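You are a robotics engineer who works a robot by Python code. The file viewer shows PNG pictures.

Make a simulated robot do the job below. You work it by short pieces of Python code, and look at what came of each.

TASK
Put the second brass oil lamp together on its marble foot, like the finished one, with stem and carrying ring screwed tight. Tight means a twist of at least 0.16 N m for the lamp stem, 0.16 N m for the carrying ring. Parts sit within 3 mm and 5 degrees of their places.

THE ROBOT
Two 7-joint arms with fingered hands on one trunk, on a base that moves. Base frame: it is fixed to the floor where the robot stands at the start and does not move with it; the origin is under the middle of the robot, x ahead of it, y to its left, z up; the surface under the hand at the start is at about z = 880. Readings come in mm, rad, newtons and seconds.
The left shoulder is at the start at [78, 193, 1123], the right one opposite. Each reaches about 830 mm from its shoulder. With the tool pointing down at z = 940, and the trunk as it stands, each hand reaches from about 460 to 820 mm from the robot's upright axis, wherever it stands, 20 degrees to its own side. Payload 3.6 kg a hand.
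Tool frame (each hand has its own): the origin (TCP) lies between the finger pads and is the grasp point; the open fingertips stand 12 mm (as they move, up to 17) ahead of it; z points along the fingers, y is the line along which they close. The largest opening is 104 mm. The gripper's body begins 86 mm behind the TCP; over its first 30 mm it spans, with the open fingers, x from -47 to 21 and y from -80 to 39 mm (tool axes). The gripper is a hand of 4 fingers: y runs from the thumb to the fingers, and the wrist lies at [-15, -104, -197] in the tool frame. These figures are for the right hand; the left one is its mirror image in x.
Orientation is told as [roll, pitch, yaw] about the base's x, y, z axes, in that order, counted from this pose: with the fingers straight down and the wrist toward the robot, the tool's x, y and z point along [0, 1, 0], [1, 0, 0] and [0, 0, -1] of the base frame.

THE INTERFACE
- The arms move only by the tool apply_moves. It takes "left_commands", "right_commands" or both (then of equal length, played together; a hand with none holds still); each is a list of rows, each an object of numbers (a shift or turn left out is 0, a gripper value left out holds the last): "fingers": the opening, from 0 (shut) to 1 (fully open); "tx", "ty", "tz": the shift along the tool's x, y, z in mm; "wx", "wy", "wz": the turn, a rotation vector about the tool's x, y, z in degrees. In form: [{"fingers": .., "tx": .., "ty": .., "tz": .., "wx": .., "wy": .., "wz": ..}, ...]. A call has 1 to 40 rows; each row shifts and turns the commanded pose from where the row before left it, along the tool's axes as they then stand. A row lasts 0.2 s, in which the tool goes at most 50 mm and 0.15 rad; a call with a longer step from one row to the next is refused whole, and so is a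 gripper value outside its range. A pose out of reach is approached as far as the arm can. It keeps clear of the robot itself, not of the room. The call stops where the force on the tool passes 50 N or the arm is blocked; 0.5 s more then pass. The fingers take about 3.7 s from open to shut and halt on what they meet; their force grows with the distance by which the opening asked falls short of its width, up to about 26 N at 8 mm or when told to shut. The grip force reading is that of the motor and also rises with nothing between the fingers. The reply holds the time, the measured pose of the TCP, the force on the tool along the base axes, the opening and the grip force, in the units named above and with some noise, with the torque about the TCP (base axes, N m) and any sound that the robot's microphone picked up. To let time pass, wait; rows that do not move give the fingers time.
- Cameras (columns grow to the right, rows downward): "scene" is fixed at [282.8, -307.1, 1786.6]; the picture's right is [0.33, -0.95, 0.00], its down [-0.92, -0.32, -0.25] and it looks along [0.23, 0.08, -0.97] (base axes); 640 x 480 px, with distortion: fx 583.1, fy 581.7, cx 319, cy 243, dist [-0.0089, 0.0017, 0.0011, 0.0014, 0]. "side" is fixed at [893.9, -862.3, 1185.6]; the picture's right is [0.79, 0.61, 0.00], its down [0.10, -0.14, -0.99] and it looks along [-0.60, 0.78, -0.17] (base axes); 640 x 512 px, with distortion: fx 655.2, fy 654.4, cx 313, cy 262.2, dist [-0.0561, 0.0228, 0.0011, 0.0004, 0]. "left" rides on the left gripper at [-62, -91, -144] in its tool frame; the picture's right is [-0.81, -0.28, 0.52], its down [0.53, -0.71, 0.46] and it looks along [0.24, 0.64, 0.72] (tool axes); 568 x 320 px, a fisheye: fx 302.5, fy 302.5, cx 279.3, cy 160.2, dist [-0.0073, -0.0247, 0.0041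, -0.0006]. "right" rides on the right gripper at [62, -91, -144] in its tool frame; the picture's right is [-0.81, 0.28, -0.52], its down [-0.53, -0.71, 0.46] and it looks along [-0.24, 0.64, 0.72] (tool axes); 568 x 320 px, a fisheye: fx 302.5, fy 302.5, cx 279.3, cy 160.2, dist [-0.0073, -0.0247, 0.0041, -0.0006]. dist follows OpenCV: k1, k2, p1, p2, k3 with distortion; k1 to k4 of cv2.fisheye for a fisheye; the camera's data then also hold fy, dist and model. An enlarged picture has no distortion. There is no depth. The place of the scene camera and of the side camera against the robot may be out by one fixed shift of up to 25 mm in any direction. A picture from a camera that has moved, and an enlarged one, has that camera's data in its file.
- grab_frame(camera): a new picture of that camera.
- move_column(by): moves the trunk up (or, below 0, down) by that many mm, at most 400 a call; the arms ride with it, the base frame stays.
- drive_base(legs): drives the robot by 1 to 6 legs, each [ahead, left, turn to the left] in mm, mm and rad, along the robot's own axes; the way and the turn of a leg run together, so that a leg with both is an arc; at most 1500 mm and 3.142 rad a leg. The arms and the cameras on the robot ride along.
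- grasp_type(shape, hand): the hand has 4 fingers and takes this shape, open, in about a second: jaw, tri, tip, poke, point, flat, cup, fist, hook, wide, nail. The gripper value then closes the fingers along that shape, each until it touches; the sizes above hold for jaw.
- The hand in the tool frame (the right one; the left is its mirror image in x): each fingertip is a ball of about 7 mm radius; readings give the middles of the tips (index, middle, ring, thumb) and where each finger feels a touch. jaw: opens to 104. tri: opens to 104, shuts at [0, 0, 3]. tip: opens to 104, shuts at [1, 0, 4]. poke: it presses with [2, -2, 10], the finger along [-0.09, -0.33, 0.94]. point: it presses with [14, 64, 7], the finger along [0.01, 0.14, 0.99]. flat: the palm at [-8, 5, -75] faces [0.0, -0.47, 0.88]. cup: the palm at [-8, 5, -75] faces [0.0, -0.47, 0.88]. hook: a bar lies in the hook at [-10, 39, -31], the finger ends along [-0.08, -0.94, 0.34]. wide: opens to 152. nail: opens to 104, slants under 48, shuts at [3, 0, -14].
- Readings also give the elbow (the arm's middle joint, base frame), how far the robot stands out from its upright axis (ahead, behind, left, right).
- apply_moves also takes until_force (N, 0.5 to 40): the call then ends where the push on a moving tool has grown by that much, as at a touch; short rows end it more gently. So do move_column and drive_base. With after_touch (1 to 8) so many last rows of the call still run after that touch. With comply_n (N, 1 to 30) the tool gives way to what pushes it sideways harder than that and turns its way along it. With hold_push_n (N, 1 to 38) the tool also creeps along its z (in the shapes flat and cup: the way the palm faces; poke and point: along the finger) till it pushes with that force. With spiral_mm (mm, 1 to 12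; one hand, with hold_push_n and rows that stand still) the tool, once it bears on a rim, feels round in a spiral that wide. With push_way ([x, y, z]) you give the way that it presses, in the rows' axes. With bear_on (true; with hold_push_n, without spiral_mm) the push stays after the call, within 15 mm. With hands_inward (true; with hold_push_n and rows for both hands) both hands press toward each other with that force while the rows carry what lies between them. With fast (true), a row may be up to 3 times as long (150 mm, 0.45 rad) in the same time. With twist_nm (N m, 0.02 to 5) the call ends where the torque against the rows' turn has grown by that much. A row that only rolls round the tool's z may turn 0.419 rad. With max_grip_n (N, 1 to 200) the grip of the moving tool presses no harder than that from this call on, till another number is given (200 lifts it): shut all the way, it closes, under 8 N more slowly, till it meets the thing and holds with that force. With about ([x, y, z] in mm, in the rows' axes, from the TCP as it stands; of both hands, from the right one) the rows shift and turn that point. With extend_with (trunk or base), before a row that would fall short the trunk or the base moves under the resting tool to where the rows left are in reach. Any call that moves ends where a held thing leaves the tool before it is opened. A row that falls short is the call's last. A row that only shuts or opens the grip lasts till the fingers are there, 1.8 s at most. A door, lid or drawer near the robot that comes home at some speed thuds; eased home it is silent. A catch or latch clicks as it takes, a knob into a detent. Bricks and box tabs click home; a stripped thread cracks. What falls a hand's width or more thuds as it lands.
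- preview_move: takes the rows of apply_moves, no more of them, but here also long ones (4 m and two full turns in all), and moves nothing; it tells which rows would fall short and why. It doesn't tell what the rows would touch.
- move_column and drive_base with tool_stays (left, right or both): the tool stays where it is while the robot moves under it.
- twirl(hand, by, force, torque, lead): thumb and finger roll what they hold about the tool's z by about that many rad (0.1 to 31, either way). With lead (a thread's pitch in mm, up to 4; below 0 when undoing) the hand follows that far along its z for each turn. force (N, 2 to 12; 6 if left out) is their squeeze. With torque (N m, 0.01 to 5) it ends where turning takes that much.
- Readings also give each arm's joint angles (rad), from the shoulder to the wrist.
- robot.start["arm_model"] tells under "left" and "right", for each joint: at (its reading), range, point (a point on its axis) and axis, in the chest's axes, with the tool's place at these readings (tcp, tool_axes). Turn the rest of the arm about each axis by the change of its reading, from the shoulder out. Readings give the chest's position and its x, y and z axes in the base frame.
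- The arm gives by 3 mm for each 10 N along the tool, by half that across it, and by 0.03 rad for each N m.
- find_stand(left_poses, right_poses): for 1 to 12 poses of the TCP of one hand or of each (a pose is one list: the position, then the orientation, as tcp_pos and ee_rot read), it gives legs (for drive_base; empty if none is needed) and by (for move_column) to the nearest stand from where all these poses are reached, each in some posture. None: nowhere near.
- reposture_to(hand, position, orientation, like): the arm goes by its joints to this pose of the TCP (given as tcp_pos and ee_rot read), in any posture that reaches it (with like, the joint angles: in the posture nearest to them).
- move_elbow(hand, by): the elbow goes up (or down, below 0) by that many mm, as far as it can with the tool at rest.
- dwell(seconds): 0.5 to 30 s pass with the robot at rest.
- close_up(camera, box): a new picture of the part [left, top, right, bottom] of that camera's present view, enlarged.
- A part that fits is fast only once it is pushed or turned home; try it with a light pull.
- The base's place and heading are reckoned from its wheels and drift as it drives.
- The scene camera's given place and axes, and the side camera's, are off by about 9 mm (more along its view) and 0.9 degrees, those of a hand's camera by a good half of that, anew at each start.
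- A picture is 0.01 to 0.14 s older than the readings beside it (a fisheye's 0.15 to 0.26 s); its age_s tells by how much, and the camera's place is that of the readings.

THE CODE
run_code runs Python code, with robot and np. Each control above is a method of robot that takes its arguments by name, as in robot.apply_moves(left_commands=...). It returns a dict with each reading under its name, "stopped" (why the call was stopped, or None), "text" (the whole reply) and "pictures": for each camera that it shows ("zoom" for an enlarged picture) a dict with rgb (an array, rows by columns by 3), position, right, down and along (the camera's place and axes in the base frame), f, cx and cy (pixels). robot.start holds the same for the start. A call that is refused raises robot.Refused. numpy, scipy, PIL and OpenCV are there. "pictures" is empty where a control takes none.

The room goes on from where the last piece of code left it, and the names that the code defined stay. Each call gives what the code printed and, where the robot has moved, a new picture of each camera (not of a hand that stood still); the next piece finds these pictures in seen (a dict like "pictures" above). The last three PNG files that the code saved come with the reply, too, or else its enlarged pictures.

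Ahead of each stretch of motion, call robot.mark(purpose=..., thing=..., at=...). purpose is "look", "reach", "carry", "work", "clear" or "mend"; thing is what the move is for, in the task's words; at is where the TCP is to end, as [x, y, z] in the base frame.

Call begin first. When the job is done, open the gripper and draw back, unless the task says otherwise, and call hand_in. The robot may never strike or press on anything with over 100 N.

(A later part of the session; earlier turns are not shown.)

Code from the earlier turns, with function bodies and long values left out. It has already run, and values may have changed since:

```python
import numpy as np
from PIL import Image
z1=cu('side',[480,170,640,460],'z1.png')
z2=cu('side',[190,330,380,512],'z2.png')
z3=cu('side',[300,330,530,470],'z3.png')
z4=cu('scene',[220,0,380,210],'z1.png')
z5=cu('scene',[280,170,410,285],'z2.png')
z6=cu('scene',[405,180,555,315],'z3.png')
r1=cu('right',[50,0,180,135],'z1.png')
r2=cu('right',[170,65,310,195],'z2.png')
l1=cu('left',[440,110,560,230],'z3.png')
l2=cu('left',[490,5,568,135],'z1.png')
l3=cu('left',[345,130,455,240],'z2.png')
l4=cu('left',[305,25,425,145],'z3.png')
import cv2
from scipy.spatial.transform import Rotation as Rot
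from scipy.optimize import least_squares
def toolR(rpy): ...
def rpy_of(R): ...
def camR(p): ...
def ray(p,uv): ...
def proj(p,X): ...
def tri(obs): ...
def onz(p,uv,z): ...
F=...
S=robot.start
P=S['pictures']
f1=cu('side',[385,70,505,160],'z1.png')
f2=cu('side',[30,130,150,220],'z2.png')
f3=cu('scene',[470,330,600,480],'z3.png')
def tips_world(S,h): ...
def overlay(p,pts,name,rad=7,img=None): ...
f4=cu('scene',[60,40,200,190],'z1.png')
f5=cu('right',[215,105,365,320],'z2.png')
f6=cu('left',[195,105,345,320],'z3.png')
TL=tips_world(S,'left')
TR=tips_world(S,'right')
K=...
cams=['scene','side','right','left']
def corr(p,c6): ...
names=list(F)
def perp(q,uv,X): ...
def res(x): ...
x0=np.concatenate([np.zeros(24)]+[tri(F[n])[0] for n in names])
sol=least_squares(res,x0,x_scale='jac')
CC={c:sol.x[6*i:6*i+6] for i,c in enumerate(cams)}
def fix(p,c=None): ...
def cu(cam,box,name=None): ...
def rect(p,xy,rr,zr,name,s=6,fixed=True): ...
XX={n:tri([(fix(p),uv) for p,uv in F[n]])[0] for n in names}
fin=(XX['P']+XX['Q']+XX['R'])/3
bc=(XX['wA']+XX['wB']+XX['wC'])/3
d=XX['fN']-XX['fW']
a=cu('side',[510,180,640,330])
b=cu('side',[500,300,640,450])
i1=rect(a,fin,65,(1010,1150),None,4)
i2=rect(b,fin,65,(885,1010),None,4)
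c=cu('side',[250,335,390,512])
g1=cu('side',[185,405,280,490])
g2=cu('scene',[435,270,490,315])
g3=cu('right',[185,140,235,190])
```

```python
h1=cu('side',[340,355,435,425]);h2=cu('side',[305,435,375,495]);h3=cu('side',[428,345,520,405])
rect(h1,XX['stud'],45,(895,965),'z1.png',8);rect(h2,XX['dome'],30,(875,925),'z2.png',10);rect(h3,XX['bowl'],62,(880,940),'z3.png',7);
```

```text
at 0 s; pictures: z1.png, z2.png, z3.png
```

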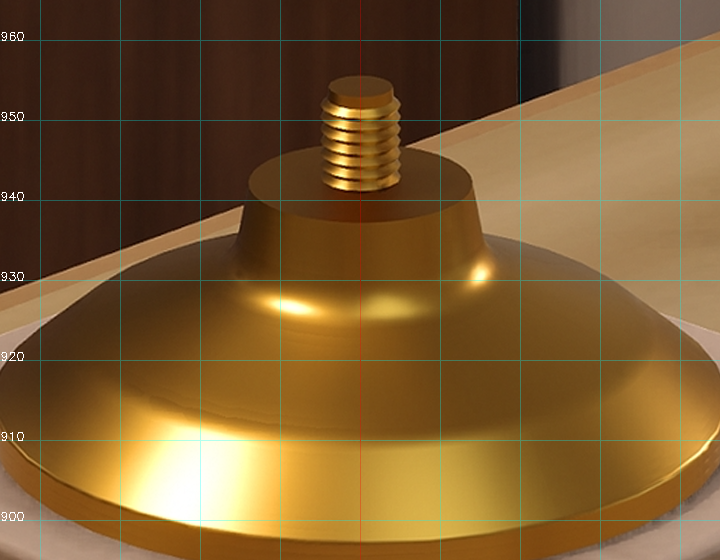

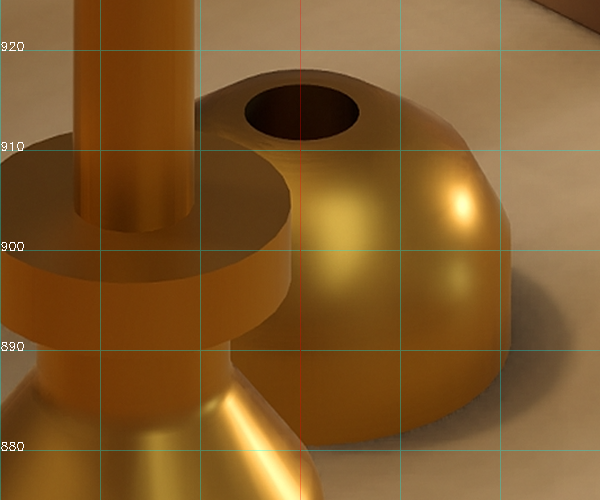

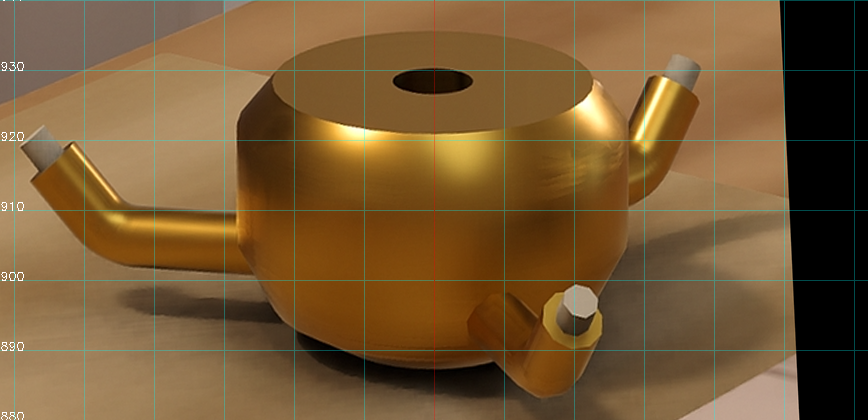

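```python
print(tri([(fix(g1),(300,185)),(fix(g2),(322,225)),(fix(g3),(294,266))]))
print(tri([(fix(g1),(309,410)),(fix(g2),(254,276)),(fix(g3),(234,342))]))
XX['ring']=tri([(fix(g1),(300,185)),(fix(g2),(322,225)),(fix(g3),(294,266))])[0]
rect(g1,XX['ring'],30,(880,960),'z1.png',8)
def ringpts(c,ang,R=19):
    t=np.linspace(0,2*np.pi,25); e=np.array([np.cos(ang),np.sin(ang),0])
    return c+R*(np.cos(t)[:,None]*e+np.sin(t)[:,None]*np.array([0,0,1]))
ims=[overlay(fix(g),ringpts(XX['ring'],np.radians(77)),None,3.5)[:480] for g in (g1,g2,g3)]
Image.fromarray(np.hstack(ims)).save('z2.png')
AM=S['arm_model']
def fk(h,q,st):
    m=AM[h]; R=np.eye(3); t=np.zeros(3); pts=[];axs=[]
    for i in range(7):
        p=np.array(m['point'][i]);a=np.array(m['axis'][i]);a/=np.linalg.norm(a)
        pts.append(R@p+t);axs.append(R@a)
        Ri=Rot.from_rotvec(a*(q[i]-m['at'][i])).as_matrix()
        t=R@(p-Ri@p)+t; R=R@Ri
    tcp=R@np.array(m['tcp'])+t; RT=R@np.array(m['tool_axes']).T
    C=np.array(st['chest axes']).T; c=np.array(st['chest position'])
    return C@tcp+c, C@RT, np.array(pts)@C.T+c, np.array(axs)@C.T
for h in ('left','right'): print(fk(h,S[h+'_joint angles'],S))
def ik(h,pos,R,st,q0,w=0.5):
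    lo,hi=np.array(AM[h]['range']).T
    def f(q):
        p,RT,_,_=fk(h,q,st)
        return np.concatenate([p-pos,300*Rot.from_matrix(RT@R.T).as_rotvec(),w*(q-q0)])
    s=least_squares(f,np.clip(q0,lo+1e-3,hi-1e-3),bounds=(lo,hi))
    return s.x,np.linalg.norm(s.fun[:3]),np.linalg.norm(s.fun[3:6])/300
for name,pos in [('stem pick',[608,-487,1010]),('stem place',[531,-254,1075]),('ring place',[531,-254,1150]),('dome',[562,-397,900])]:
    for yaw in (-60,-30,0,30,60,90,120):
        q,e1,e2=ik('right',np.array(pos,float),toolR([0,0,np.radians(yaw)]),S,np.array(S['right_joint angles']))
        print(name,yaw,q,round(e1,1),round(e2,3),fk('right',q,S)[2][3])
```

```text
(array([ 482.5 , -458.02,  931.36]), [0.5, 0.4, 0.8])
(array([ 482.06, -457.58,  893.11]), [0.4, 1.2, 1.2])
(array([ 478.57,  -29.43, 1218.36]), array([[-0.,  1., -0.],
       [ 1.,  0.,  0.],
       [ 0., -0., -1.]]), array([[  78.1 ,  123.5 , 1123.32],
       [  78.1 ,  191.5 , 1123.32],
       [ 162.42,  210.02, 1159.52],
       [ 358.26,  228.06, 1258.82],
       [ 381.3 ,  154.16, 1316.78],
       [ 374.24,  -14.65, 1415.71],
       [ 407.33,  -14.59, 1371.74]]), array([[ 0.  , -1.  ,  0.  ],
       [-0.39,  0.  ,  0.92],
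       [-0.9 , -0.2 , -0.39],
       [ 0.43, -0.47, -0.77],
       [ 0.04,  0.86, -0.51],
       [-0.76, -0.3 , -0.57],
       [-0.6 , -0.  ,  0.8 ]]))
(array([ 326.61, -494.07, 1162.65]), array([[-0.,  1., -0.],
       [ 1.,  0.,  0.],
       [ 0., -0., -1.]]), array([[  78.1 , -125.7 , 1123.32],
       [  78.1 , -193.7 , 1123.32],
       [  76.28, -286.39, 1110.09],
       [  85.93, -506.39, 1104.68],
       [ 131.29, -527.02, 1187.58],
       [ 222.28, -509.17, 1360.01],
       [ 255.39, -509.15, 1316.11]]), array([[ 0.  , -1.  ,  0.  ],
       [-0.99,  0.  ,  0.13],
       [-0.02, -0.99, -0.14],
       [-0.88, -0.05,  0.47],
       [ 0.46,  0.09,  0.88],
       [ 0.08, -0.99,  0.06],
       [ 0.6 ,  0.  , -0.8 ]]))
stem pick -60 [-0.53  2.16  1.05  1.28  1.23 -1.38  1.33] 0.0 0.0 [ 255.46 -439.39 1203.09]
stem pick -30 [-0.47  2.02  1.03  1.33  1.37 -1.1   0.78] 0.0 0.0 [ 221.27 -463.38 1193.73]
stem pick 0 [-0.53  1.99  1.11  1.17  1.77 -0.99 -0.02] 0.0 0.0 [ 217.05 -468.13 1183.04]
stem pick 30 [-0.75  2.11  1.38  0.76  2.11 -1.25 -0.85] 0.0 0.0 [ 258.61 -445.88 1168.12]
stem pick 60 [-0.85  2.38  1.55  0.19  2.15 -1.67 -1.53] 19.8 0.048 [ 320.43 -387.71 1165.96]
stem pick 90 [-0.83  2.42  1.34  0.19  2.28 -1.87 -1.97] 51.9 0.121 [ 327.67 -378.17 1166.58]
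stem pick 120 [ 2.38  0.62 -2.57  0.2   2.79 -2.01 -2.5 ] 73.5 0.167 [ 338.93 -361.22 1169.06]
stem place -60 [-0.33  2.39  1.13  1.81  1.46 -1.78  1.93] 0.0 0.0 [ 274.39 -388.27 1270.96]
stem place -30 [-0.3   2.2   1.15  1.95  1.38 -1.52  1.46] 0.0 0.0 [ 239.95 -429.47 1251.37]
stem place 0 [-0.27  2.06  1.13  1.95  1.49 -1.23  0.87] 0.0 0.0 [ 210.12 -456.76 1230.82]
stem place 30 [-0.32  2.01  1.16  1.8   1.83 -1.09  0.13] 0.0 0.0 [ 204.37 -465.07 1216.03]
stem place 60 [-0.48  2.06  1.29  1.56  2.17 -1.23 -0.59] 0.0 0.0 [ 229.65 -455.3  1205.67]
stem place 90 [-0.65  2.21  1.45  1.27  2.33 -1.57 -1.15] 0.0 0.0 [ 274.57 -426.19 1197.69]
stem place 120 [ 2.3   0.72 -1.36  0.97  2.2  -2.01 -1.56] 0.0 0.0 [ 326.33 -377.63 1175.62]
ring place -60 [-0.2   2.45  1.15  1.66  1.55 -1.85  1.79] 0.0 0.0 [ 262.15 -372.14 1303.51]
ring place -30 [-0.18  2.27  1.19  1.79  1.51 -1.6   1.33] 0.0 0.0 [ 233.13 -414.13 1283.2 ]
ring place 0 [-0.17  2.14  1.2   1.79  1.64 -1.35  0.76] 0.0 0.0 [ 211.38 -442.04 1260.25]
ring place 30 [-0.25  2.09  1.25  1.65  1.93 -1.26  0.08] 0.0 0.0 [ 212.1  -450.5  1242.84]
ring place 60 [-0.41  2.15  1.38  1.4   2.21 -1.41 -0.57] 0.0 0.0 [ 240.51 -438.48 1232.36]
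ring place 90 [-0.56  2.32  1.54  1.08  2.34 -1.74 -1.1 ] 0.0 0.0 [ 286.73 -403.47 1226.54]
ring place 120 [-0.44  2.57  1.07  0.76  2.67 -2.01 -1.75] 2.3 0.006 [ 315.62 -342.15 1263.79]
dome -60 [ 1.21  0.61 -0.19  1.72  0.09 -1.97  0.99] 0.0 0.0 [ 261.37 -366.86  937.27]
dome -30 [-0.61  1.94  0.97  1.79  1.03 -1.08  1.3 ] 0.0 0.0 [ 207.94 -476.22 1162.11]
dome 0 [-0.55  1.86  0.91  1.71  1.35 -0.76  0.53] 0.0 0.0 [ 184.36 -486.48 1157.57]
dome 30 [ 1.16  0.76  0.07  1.48  1.06 -1.62 -0.53] 0.0 0.0 [ 231.51 -410.06  956.48]
dome 60 [ 1.39  0.7   0.03  1.13  1.14 -1.85 -1.13] 0.0 0.0 [ 275.51 -394.14  985.35]
dome 90 [ 1.7   0.67 -0.26  0.66  1.17 -2.01 -1.73] 0.0 0.0 [ 318.44 -380.45 1048.86]
dome 120 [ 2.07  0.57 -1.5   0.2   1.94 -2.01 -2.38] 11.4 0.026 [ 355.54 -338.86 1111.24]
at 0 s; pictures: z1.png, z2.png
```

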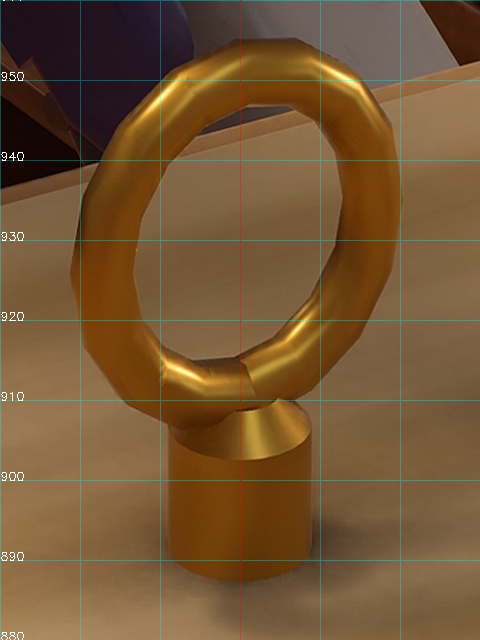

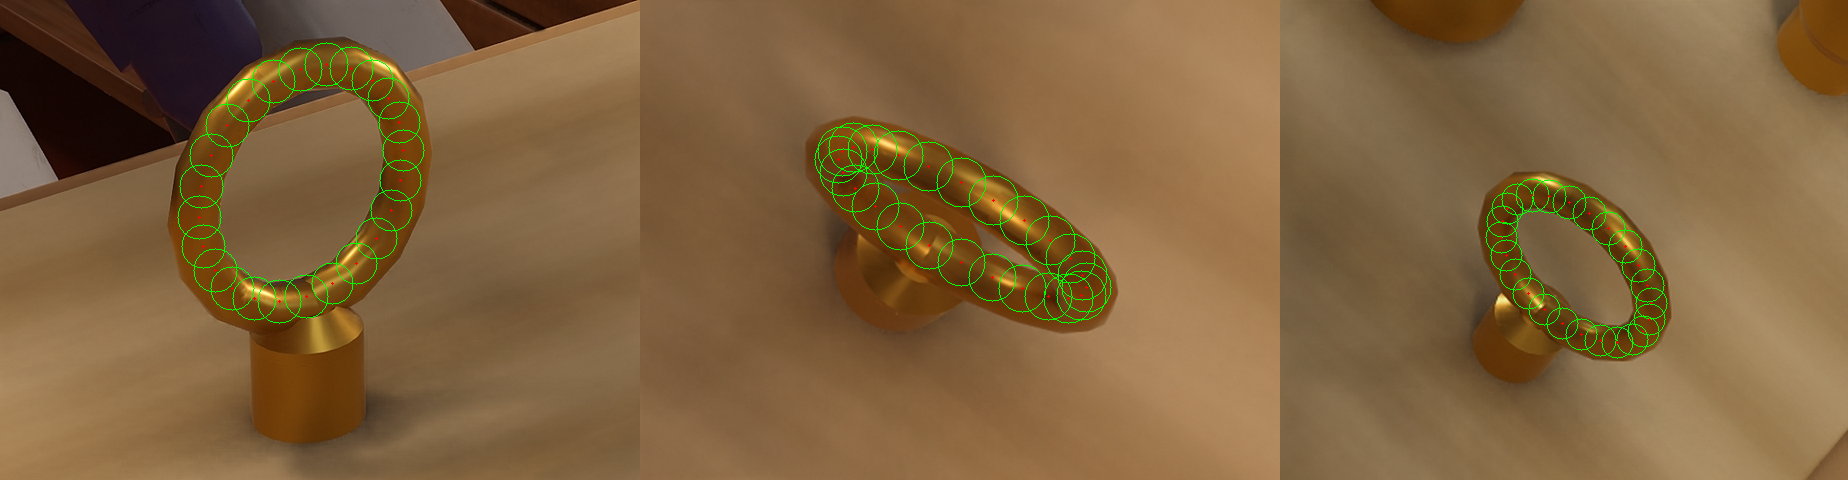

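```python
from scipy.interpolate import PchipInterpolator
ST=dict(S)
def upd(r,show=None):
    for k,v in r.items():
        if k!='pictures': ST[k]=v
    if show:
        print('\n'.join(l for l in r['text'].split('\n') if not l.startswith('left_' if show=='right' else 'right_' if show=='left' else '###') and not l.startswith(('stands','trunk t','robot x'))))
    return r
def pose(h): return np.array(ST[h+'_tcp_pos'],float),toolR(ST[h+'_ee_rot'])
def YR(deg): return toolR([0,0,np.radians(deg)])
def rows_from(p0,R0_,Ps,Rs,G=None):
    rows=[];p,R=p0,R0_
    for i,(pn,Rn) in enumerate(zip(Ps,Rs)):
        t=R.T@(pn-p); w=np.degrees(Rot.from_matrix(R.T@Rn).as_rotvec())
        d=dict(tx=t[0],ty=t[1],tz=t[2],wx=w[0],wy=w[1],wz=w[2]); d={k:round(float(v),3) for k,v in d.items()}
        if G is not None and G[i] is not None: d['fingers']=round(float(G[i]),4)
        rows.append(d);p,R=pn,Rn
    return rows
def bez(ctrl,n=400):
    from scipy.interpolate import BSpline
    c=np.array(ctrl,float);k=min(2,len(c)-1)
    t=np.concatenate([[0]*k,np.linspace(0,1,len(c)-k+1),[1]*k]); return BSpline(t,c,k)(np.linspace(0,1,n))
def plan(h,ctrl,Rend,n,g=None,rwin=(0,1),gwin=(0,1),start=None):
    p0,Ra=start or pose(h); C=bez([p0]+list(ctrl)); s=np.concatenate([[0],np.cumsum(np.linalg.norm(np.diff(C,axis=0),axis=1))])
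    u=np.arange(1,n+1)/n; sm=lambda u:np.clip(u,0,1)**2*(3-2*np.clip(u,0,1))
    Ps=np.array([np.interp(sm(u)*s[-1],s,C[:,i]) for i in range(3)]).T
    w=Rot.from_matrix(Ra.T@Rend).as_rotvec() if Rend is not None else np.zeros(3)
    Rs=[Ra@Rot.from_rotvec(w*a).as_matrix() for a in sm((u-rwin[0])/(rwin[1]-rwin[0]))]
    G=None if g is None else g[0]+(g[1]-g[0])*np.clip((u-gwin[0])/(gwin[1]-gwin[0]),0,1)
    return rows_from(p0,Ra,Ps,Rs,G),Ps,Rs
def go(h,rows,show=True,**k): return upd(robot.apply_moves(**{h+'_commands':rows},**k),h if show else None)
stem=np.array([608.4,-487.4]);Rg=YR(15)
tgt=np.array([*stem,1008.])-Rg@np.array([1,0,0])
rows,Ps,Rs=plan('right',[[tgt[0],tgt[1],1150],[tgt[0],tgt[1],1090],tgt],Rg,16,g=(1,0.33),rwin=(0,0.7),gwin=(0.1,0.95))
print(Ps)
print(robot.preview_move(right_commands=rows)['text'])
robot.mark(purpose='reach',thing='lamp stem',at=[float(v) for v in tgt])
upd(robot.grasp_type(shape='tip',hand='right'),'right')
r=go('right',rows)
```

```text
[[ 332.3  -492.73 1162.99]
 [ 345.01 -492.53 1162.36]
 [ 364.77 -492.22 1161.32]
 [ 390.38 -491.81 1159.84]
 [ 420.67 -491.33 1157.84]
 [ 454.45 -490.8  1155.23]
 [ 490.52 -490.23 1151.85]
 [ 527.65 -489.64 1147.38]
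 [ 564.53 -489.06 1141.14]
 [ 599.07 -488.52 1130.51]
 [ 608.66 -488.37 1101.04]
 [ 608.66 -488.37 1070.68]
 [ 608.66 -488.37 1045.02]
 [ 608.66 -488.37 1025.24]
 [ 608.66 -488.37 1012.5 ]
 [ 608.66 -488.37 1008.  ]]
every row is in reach
right fingertips at the last pose, as now bent (base frame): [[662.0, -467.0, 1005.0], [667.0, -484.0, 1003.0], [671.0, -500.0, 1007.0], [550.0, -503.0, 1006.0]]
time_s: 0.9
right_tcp_pos: [327.7, -492.8, 1163.2]
right_ee_rot: [-0.001, -0.002, 0.0]
right_ft_force: [1.0, 0.5, 0.1]
right_moment: [0.02, -0.01, 0.0]
right_gripper_width: 103.5
right_gripper_force: 0.0
right_shape: tip
right_fingertips: [[0.0, 58.4, 2.9], [-9.6, -4.3, -41.6], [-25.2, -7.5, -49.8], [-0.6, -59.4, 2.1]]
right_joint angles: [0.412, 1.428, 1.211, 1.796, 1.564, -2.009, 0.101]
right_elbow: [85.9, -504.0, 1106.7]
chest position: [61.0, -1.1, 1133.7]
chest axes: [[0.8548, 0.0, -0.5189], [0.0, 1.0, 0.0], [0.5189, 0.0, 0.8548]]
time_s: 4.6
right_tcp_pos: [607.1, -487.4, 1007.7]
right_ee_rot: [0.002, -0.001, 0.26]
right_ft_force: [0.3, -1.0, 0.1]
right_moment: [-0.01, -0.01, -0.01]
right_gripper_width: 29.5
right_gripper_force: 0.1
right_shape: tip
right_fingertips: [[1.3, 18.7, 3.4], [-8.4, -4.6, -48.4], [-25.3, -7.0, -55.3], [0.0, -19.5, 1.9]]
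right_joint angles: [-0.482, 2.063, 0.923, 1.0, 2.161, -0.993, -0.508]
right_elbow: [233.8, -458.8, 1194.2]
right joints allow a turn about the tool's z of: [2.094, -0.349]
chest position: [60.9, -1.1, 1133.7]
chest axes: [[0.8549, 0.0, -0.5189], [0.0, 1.0, 0.0], [0.5189, 0.0, 0.8549]]
at 5 s; pictures: scene, right, side
```

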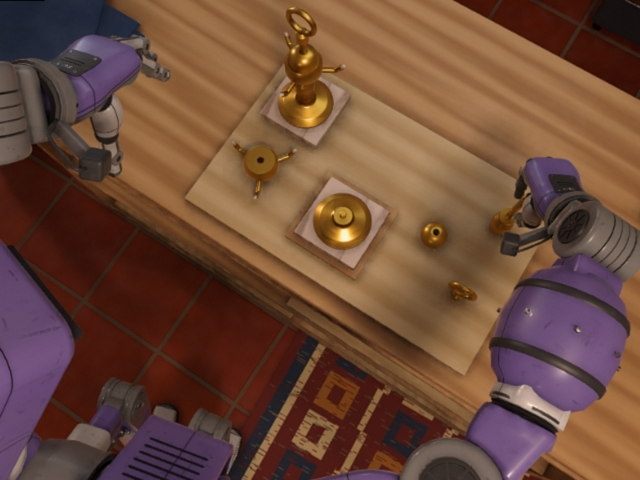

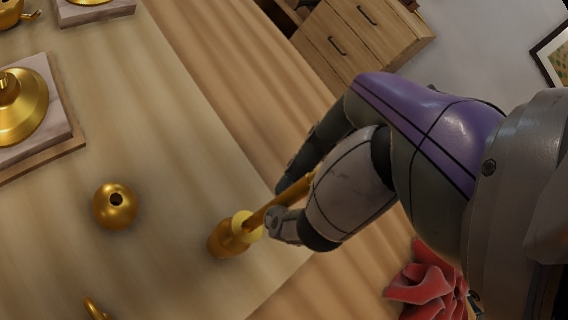

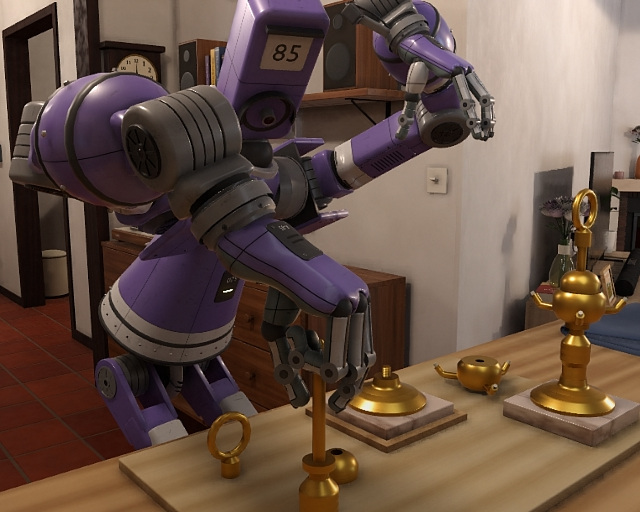

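```python
a=cu('side',[250,310,390,470]);b=cu('right',[195,150,330,270])
def tw(h): return tips_world(ST,h)
overlay(fix(a),tw('right'),'z1.png');
im=overlay(fix(b),tw('right'),None);overlay(fix(b),[[*stem,z] for z in (892,955,1005,1052)],'z2.png',5,im)
rect(a,XX['stem'],40,(940,1080),'z3.png',6);
```

```text
at 5 s; pictures: z1.png, z2.png, z3.png
```

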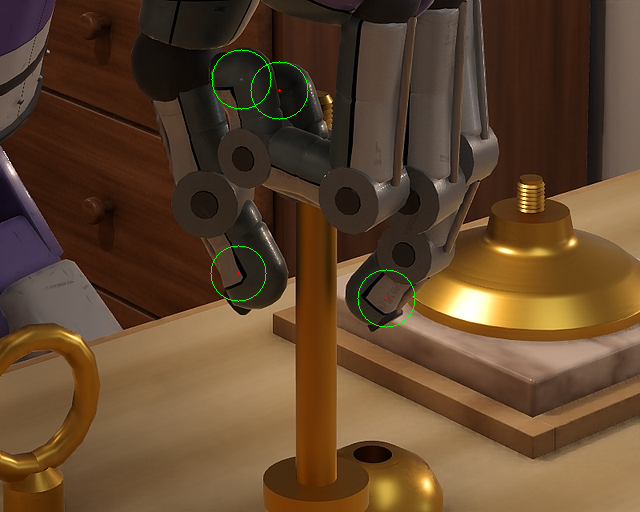

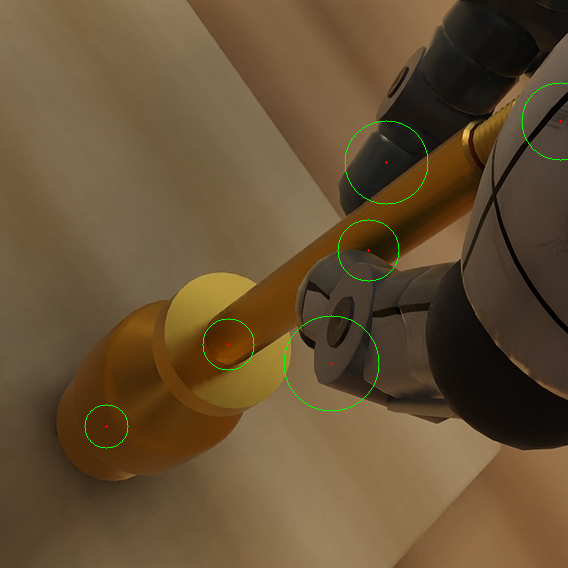

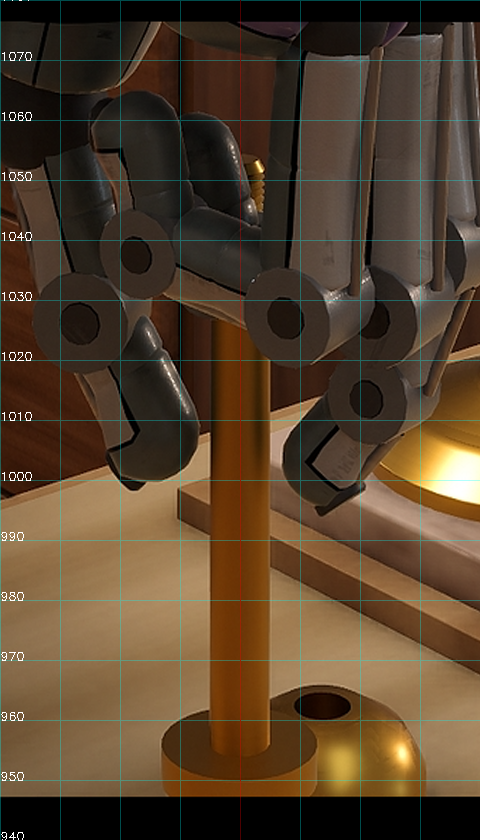

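```python
r=robot.grab_frame(camera='right'); print(r['text']); print(r.keys())
c=cu('scene',[480,150,580,245]);d=cu('left',[520,0,568,60])
overlay(fix(c),tw('right'),'z1.png');overlay(fix(d),tw('right'),'z2.png');
e=cu('right',[85,175,150,240]);overlay(fix(e),XX['dome'],'z3.png',5.7);
```

```text
taken
dict_keys(['stopped', 'text', 'taken', 'pictures'])
at 5 s; pictures: z1.png, z2.png, z3.png
```

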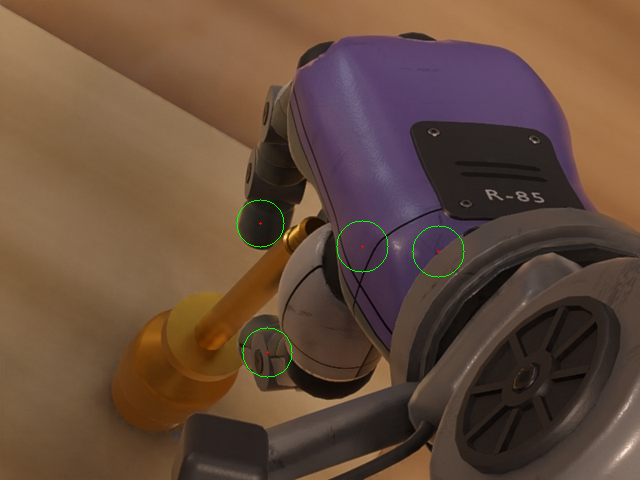

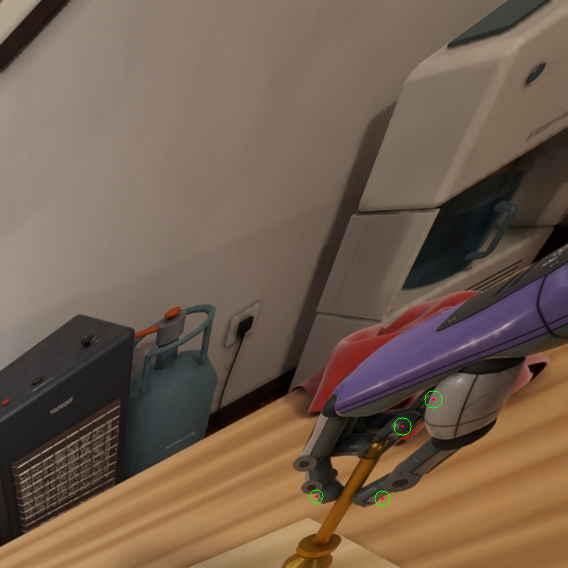

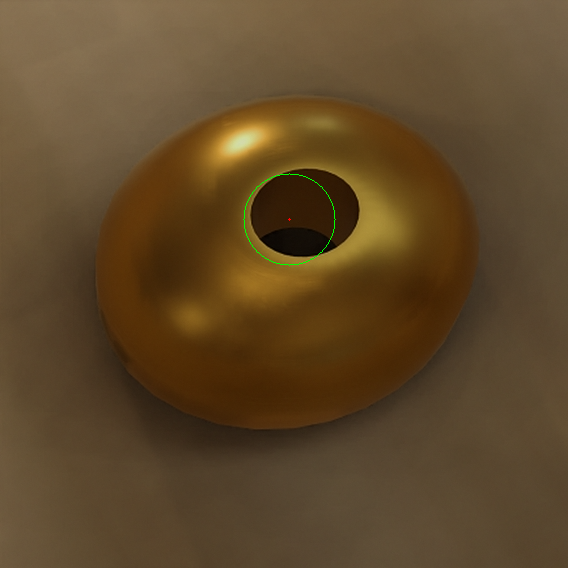

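```python
c2=cu('scene',[505,180,545,230],'z1.png')
p,R=pose('right')
th=tri([(fix(a),(257,278)),(fix(c),(263,340))]);ix=tri([(fix(a),(377,293)),(fix(c),(262,231))])
print(th,ix,R.T@(th[0]-p),R.T@(ix[0]-p))
rod=tri([(fix(z6),(503,52)),(fix(z2),(414,31))]);print(rod,R.T@(rod[0]-p))
overlay(fix(b),[th[0],ix[0]],'z2.png');overlay(fix(c2),[th[0],ix[0]],'z3.png');
```

```text
(array([ 592.08, -490.39, 1004.67]), [0.5, 0.5]) (array([ 622.47, -482.13, 1005.37]), [0.2, 0.2]) [  0.97 -15.28   3.02] [ 1.13 16.21  2.35]
(array([ 608.75, -487.8 , 1052.35]), [0.1, 0.1]) [ -0.72   1.54 -44.65]
at 5 s; pictures: z1.png, z2.png, z3.png
```

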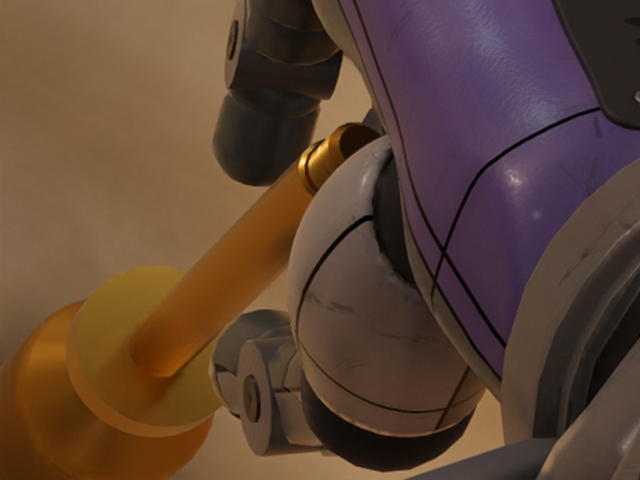

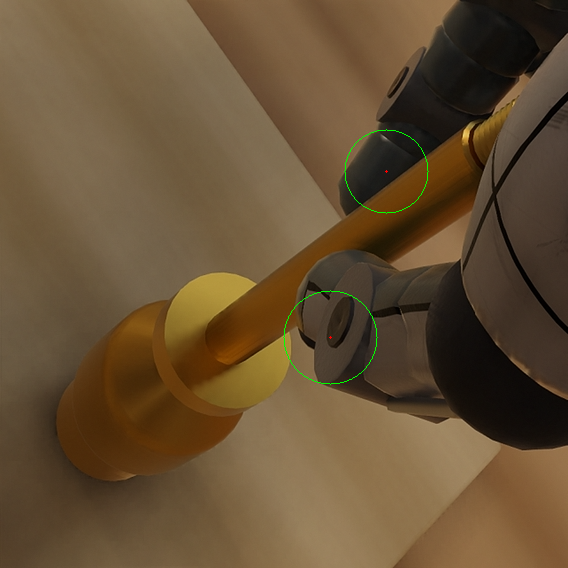

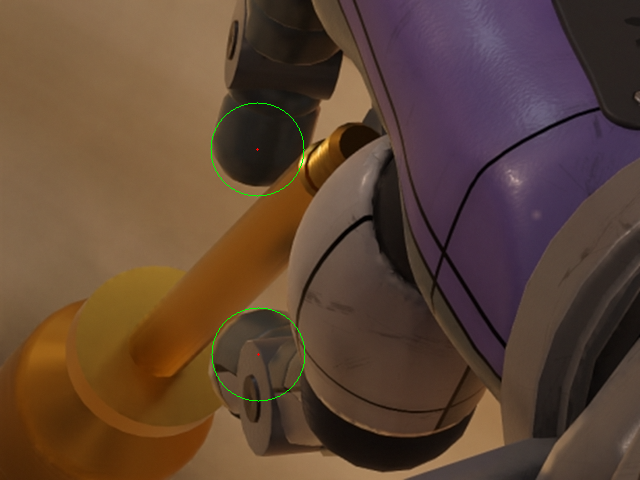

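```python
e2=cu('right',[0,45,85,190],'z1.png');b2=cu('right',[255,165,325,255],'z2.png');b3=cu('right',[200,200,270,265],'z3.png')
```

```text
at 5 s; pictures: z1.png, z2.png, z3.png
```

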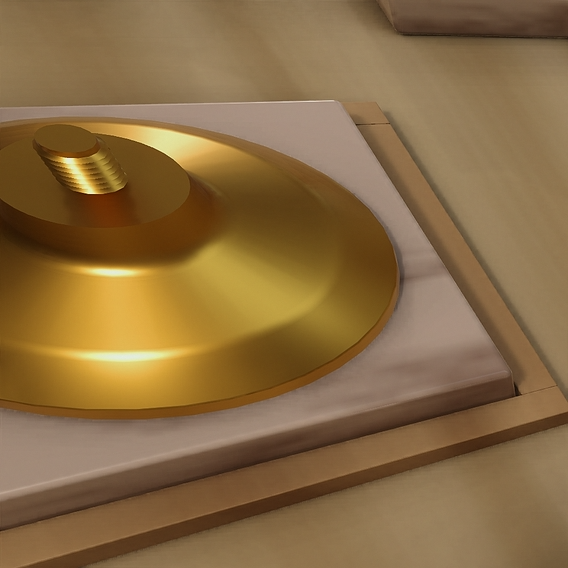

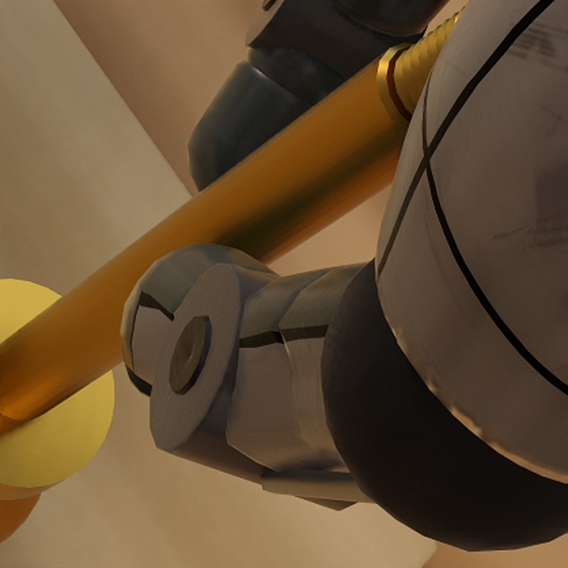

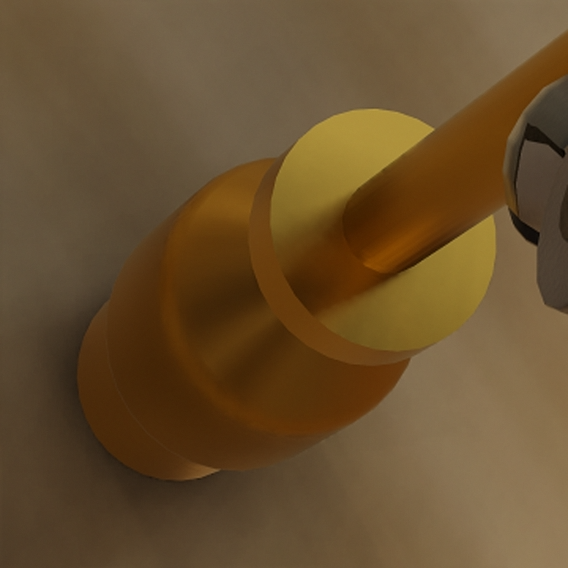

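```python
MNT={}
for h in ('left','right'):
    Rt=toolR(S[h+'_ee_rot']); MNT[h]=(Rt.T@(P[h]['position']-S[h+'_tcp_pos']),Rt.T@camR(P[h])); print(MNT[h])
def tcp_from(pic):
    h=pic['cam']; Rt=camR(pic)@MNT[h][1].T; Rt=Rot.from_matrix(Rt).as_matrix(); return pic['position']-Rt@MNT[h][0],Rt
for q in (b,e,e2,b2,b3): pp,RR=tcp_from(q); print(pp,np.degrees(rpy_of(RR)))
F['stud'].append((e2,(66,140)));F['fN'].append((e2,(376,103)));F['dome'].append((e,(305,212)))
F['collar']=[(b3,(383,230)),(z2,(415,368)),(z6,(424,128)),(r2,(380,230))]
F['should']=[(b2,(412,85)),(z2,(414.5,74)),(z6,(492,63)),(r2,(482,110))]
F['thumb']=[(b2,(203,326)),(a,(257,278)),(c2,(256,356))]
F['index']=[(b2,(262,148)),(a,(377,293)),(c2,(260,141))]
F['ring']=[(g1,(300,185)),(g2,(322,225)),(g3,(294,266))]
names=list(F)
pn,Rn=tcp_from(b2)
def res(x):
    C={c:x[6*i:6*i+6] for i,c in enumerate(cams)}; Xs=x[24:].reshape(-1,3); r=[]
    for n,X in zip(names,Xs):
        for p,uv in F[n]: r+=list(perp(corr(p,C[p['cam']]),uv,X)/(0.8 if n in('thumb','index') else 0.4))
    for p,uv,X in K: r+=list(perp(corr(p,C[p['cam']]),uv,X)/1.2)
    for c in cams:
        s=(15,0.012) if c in('scene','side') else (4,0.007)
        r+=list(C[c][:3]/s[0])+list(C[c][3:]/s[1])
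    D=dict(zip(names,Xs))
    for g in (['fN','fE','fS','fW'],['wA','wB','wC'],['P','Q','R']):
        zs=np.array([D[n][2] for n in g]); r+=list((zs-zs.mean())/0.2)
    r+=list((D['collar']-D['stem'])[:2]/0.2)+list((D['should']-D['stem'])[:2]/0.2)
    r+=list(((D['thumb']+D['index'])/2-(pn+Rn@np.array([0.7,-0.4,2.8])))/0.6)
    return np.array(r)
x0=np.concatenate([CC[c] for c in cams]+[tri(F[n])[0] for n in names])
sol=least_squares(res,x0,x_scale='jac')
CC={c:sol.x[6*i:6*i+6] for i,c in enumerate(cams)}
for c_ in cams: print(c_,CC[c_][:3],np.degrees(CC[c_][3:]))
for n in names: t=tri([(fix(p),uv) for p,uv in F[n]]); XX[n]=t[0]; print(n,t)
for n in ('thumb','index','should','collar'): print(n,Rn.T@(XX[n]-pn))
```

```text
(array([ -62.05,  -89.14, -142.56]), array([[-0.81,  0.53,  0.24],
       [-0.28, -0.71,  0.64],
       [ 0.52,  0.46,  0.73]]))
(array([  61.96,  -92.41, -143.55]), array([[-0.81, -0.53, -0.24],
       [ 0.28, -0.71,  0.64],
       [-0.52,  0.45,  0.73]]))
[ 608.91 -488.06 1006.54] [ 0.15 -0.21 14.82]
[ 608.91 -488.06 1006.54] [ 0.15 -0.21 14.82]
[ 608.91 -488.06 1006.54] [ 0.15 -0.21 14.82]
[ 608.91 -488.06 1006.54] [ 0.15 -0.21 14.82]
[ 608.91 -488.06 1006.54] [ 0.15 -0.21 14.82]
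scene [ 1.4   2.31 -5.11] [-0.19 -0.51 -0.26]
side [-5.92 -4.11 -8.67] [0.36 0.37 0.28]
right [-0.9   5.61 -8.56] [ 0.   -0.08  0.05]
left [-5.74  1.1  -1.94] [-0.32 -0.09 -0.23]
stud (array([ 531.24, -253.15,  953.25]), [0.3, 0.3, 0.4, 0.2, 0.5])
stem (array([ 609.2 , -487.56, 1050.4 ]), [0.6, 0.5, 0.3, 0.8])
dome (array([ 562.45, -396.59,  912.47]), [0.4, 0.2, 0.5, 0.3, 0.7])
bowl (array([579.2 , -98.54, 927.49]), [0.3, 0.3, 0.2, 0.1])
wA (array([ 522.12, -109.99,  914.7 ]), [0.4, 0.4, 0.7, 0.2])
wB (array([597.35, -43.37, 915.2 ]), [0.4, 0.2, 0.2, 0.3])
wC (array([ 617.62, -141.97,  914.89]), [0.3, 0.2, 0.4, 0.2])
fN (array([ 610.47, -204.29,  898.02]), [0.4, 0.2, 0.4, 0.9, 0.9, 0.6])
fE (array([ 579.56, -331.75,  897.44]), [0.2, 0.4, 0.7, 0.6])
fS (array([ 451.64, -301.18,  898.47]), [0.3, 0.1, 0.1, 0.1])
fW (array([ 482.57, -173.21,  897.24]), [0.4, 0.3, 0.1])
P (array([ 744.95,  -87.24, 1028.78]), [0.3, 0.2, 0.2])
Q (array([ 721.81, -185.51, 1028.6 ]), [0.7, 0.3, 0.3, 0.3])
R (array([ 648.89, -116.36, 1028.9 ]), [0.1, 0.1, 0.2])
bS (array([ 369.97, -502.38,  888.57]), [0.0, 0.0])
collar (array([ 609.36, -488.02,  953.44]), [0.7, 0.3, 0.2, 0.7])
should (array([ 609.3 , -487.33, 1038.86]), [1.8, 0.2, 0.4, 1.4])
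thumb (array([ 594.3 , -490.39, 1004.6 ]), [3.1, 1.1, 2.5])
index (array([ 623.35, -483.24, 1003.54]), [2.7, 1.1, 1.8])
ring (array([ 482.39, -457.86,  929.61]), [0.2, 0.2, 0.4])
thumb [  1.47 -14.72   1.88]
index [ 0.96 15.19  3.05]
should [  0.68   0.68 -32.32]
collar [-0.21  0.26 53.1 ]
at 5 s; pictures: none, as the robot has not moved
```

```python
robot.mark(purpose='reach',thing='lamp stem',at=[609.5,-488.7,1029.])
rows=[dict(tx=-0.3,ty=0.2,tz=-7),dict(tx=-0.5,ty=0.2,tz=-10),dict(tx=-0.2,ty=0.1,tz=-4.5),dict(),dict(fingers=0),dict(),dict()]
r=go('right',rows,max_grip_n=16)
a=cu('side',[250,290,390,470]);b=cu('right',[195,150,330,280],'z2.png')
rect(a,XX['stem'],40,(940,1080),'z1.png',6);print(tcp_from(b)[0])
```

```text
time_s: 7.7
right_tcp_pos: [608.9, -488.9, 1027.9]
right_ee_rot: [0.002, -0.003, 0.26]
right_ft_force: [0.4, 0.9, -0.5]
right_mean force: [0.01, 0.1, 0.01]
right_moment: [-0.01, -0.03, 0.03]
right_gripper_width: 2.9
right_gripper_force: 16.0
right_shape: tip
right_fingertips: [[1.3, 5.5, 4.3], [-8.0, -4.5, -54.8], [-25.1, -6.2, -62.6], [0.2, -12.8, 3.2]]
right_touch: [[0.6, 3.2, 3.9], -, -, [-1.2, -6.6, 3.6]]
right_joint angles: [-0.452, 2.082, 0.93, 0.963, 2.164, -1.04, -0.511]
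right_elbow: [233.2, -451.4, 1200.6]
right joints allow a turn about the tool's z of: [2.094, -0.349]
chest position: [61.1, -1.2, 1133.7]
chest axes: [[0.8547, 0.0, -0.519], [0.0, 1.0, 0.0001], [0.519, 0.0, 0.8547]]
[ 610.62 -489.04 1027.62]
at 8 s; pictures: scene, right, side, z2.png, z1.png
```

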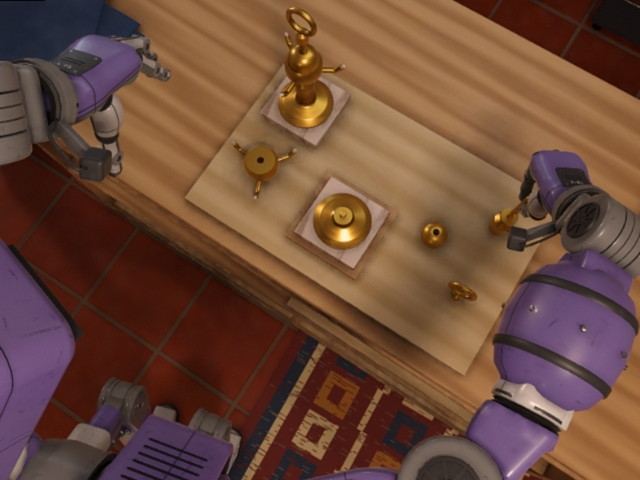

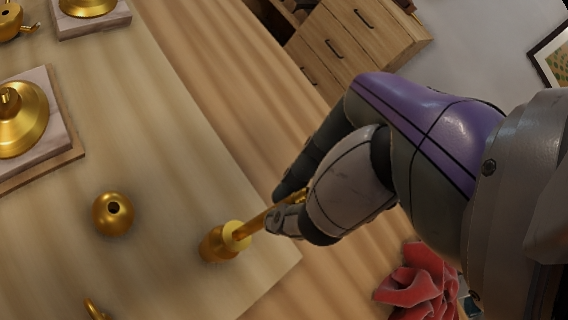

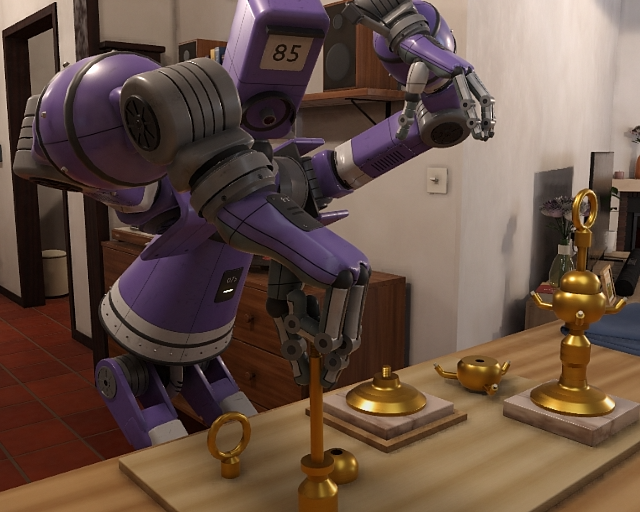

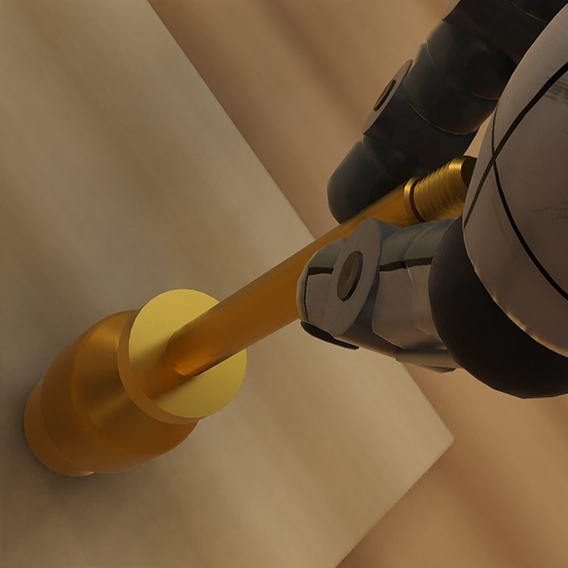

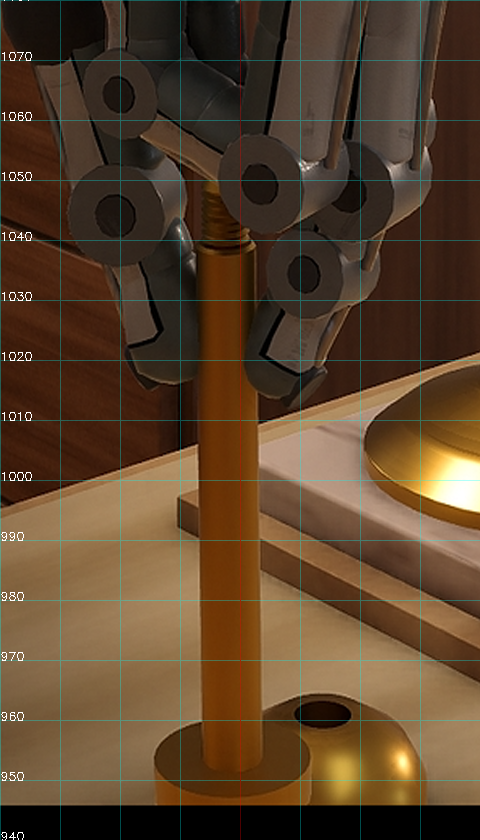

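```python
MNT['right']=(np.array([62,-91,-144.]),MNT['right'][1]);MNT['left']=(np.array([-62,-91,-144.]),MNT['left'][1])
stud=XX['stud'].copy();Rg=YR(70)
tgt=np.array([stud[0],stud[1],1100.])-Rg@np.array([-0.3,-1.5,0])
p,_=pose('right')
rows,Ps,Rs=plan('right',[[p[0],p[1],1115],[tgt[0],tgt[1],1120],tgt],Rg,22,rwin=(0.25,0.95))
print(Ps[::2])
print(robot.preview_move(right_commands=rows)['text'])
robot.mark(purpose='carry',thing='lamp stem',at=[float(v) for v in tgt])
r=go('right',rows+[{},{}])
a=cu('side',[310,220,460,400]);b=cu('right',[180,170,320,300],'z2.png')
rect(a,stud,40,(930,1130),'z1.png',5);print(tcp_from(b)[0])
l=cu('left',[465,100,565,200],'z3.png')
```

```text
[[ 608.9  -488.89 1029.73]
 [ 608.57 -487.89 1043.27]
 [ 606.4  -481.23 1066.72]
 [ 600.03 -461.71 1091.91]
 [ 589.46 -429.32 1108.86]
 [ 576.97 -391.05 1116.33]
 [ 564.25 -352.09 1117.76]
 [ 552.38 -315.71 1117.24]
 [ 542.24 -284.63 1114.84]
 [ 534.8  -261.83 1109.79]
 [ 531.55 -251.89 1101.8 ]]
every row is in reach
right fingertips at the last pose, as now bent (base frame): [[531.0, -246.0, 1097.0], [537.0, -258.0, 1157.0], [552.0, -266.0, 1164.0], [526.0, -263.0, 1098.0]]
time_s: 12.7
right_tcp_pos: [532.8, -251.0, 1100.4]
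right_ee_rot: [0.001, 0.003, 1.221]
right_ft_force: [0.1, -0.3, -2.7]
right_mean force: [-0.05, 0.46, -2.85]
right_moment: [0.03, 0.0, 0.0]
right_gripper_width: 2.9
right_gripper_force: 15.6
right_shape: tip
right_fingertips: [[0.6, 6.9, 3.5], [-7.8, -3.1, -58.1], [-24.7, -4.8, -64.5], [0.5, -10.7, 1.3]]
right_touch: [[0.1, 3.3, 3.8], -, -, [-0.6, -6.9, 2.8]]
right_joint angles: [-0.358, 2.162, 1.138, 1.421, 2.377, -1.321, -0.841]
right_elbow: [239.3, -434.1, 1235.7]
right joints allow a turn about the tool's z of: [2.793, -1.047]
chest position: [61.2, -1.2, 1133.4]
chest axes: [[0.8546, 0.0, -0.5193], [0.0, 1.0, 0.0001], [0.5193, -0.0001, 0.8546]]
[ 531.02 -251.91 1100.45]
at 13 s; pictures: scene, right, side, z2.png, z1.png, z3.png
```

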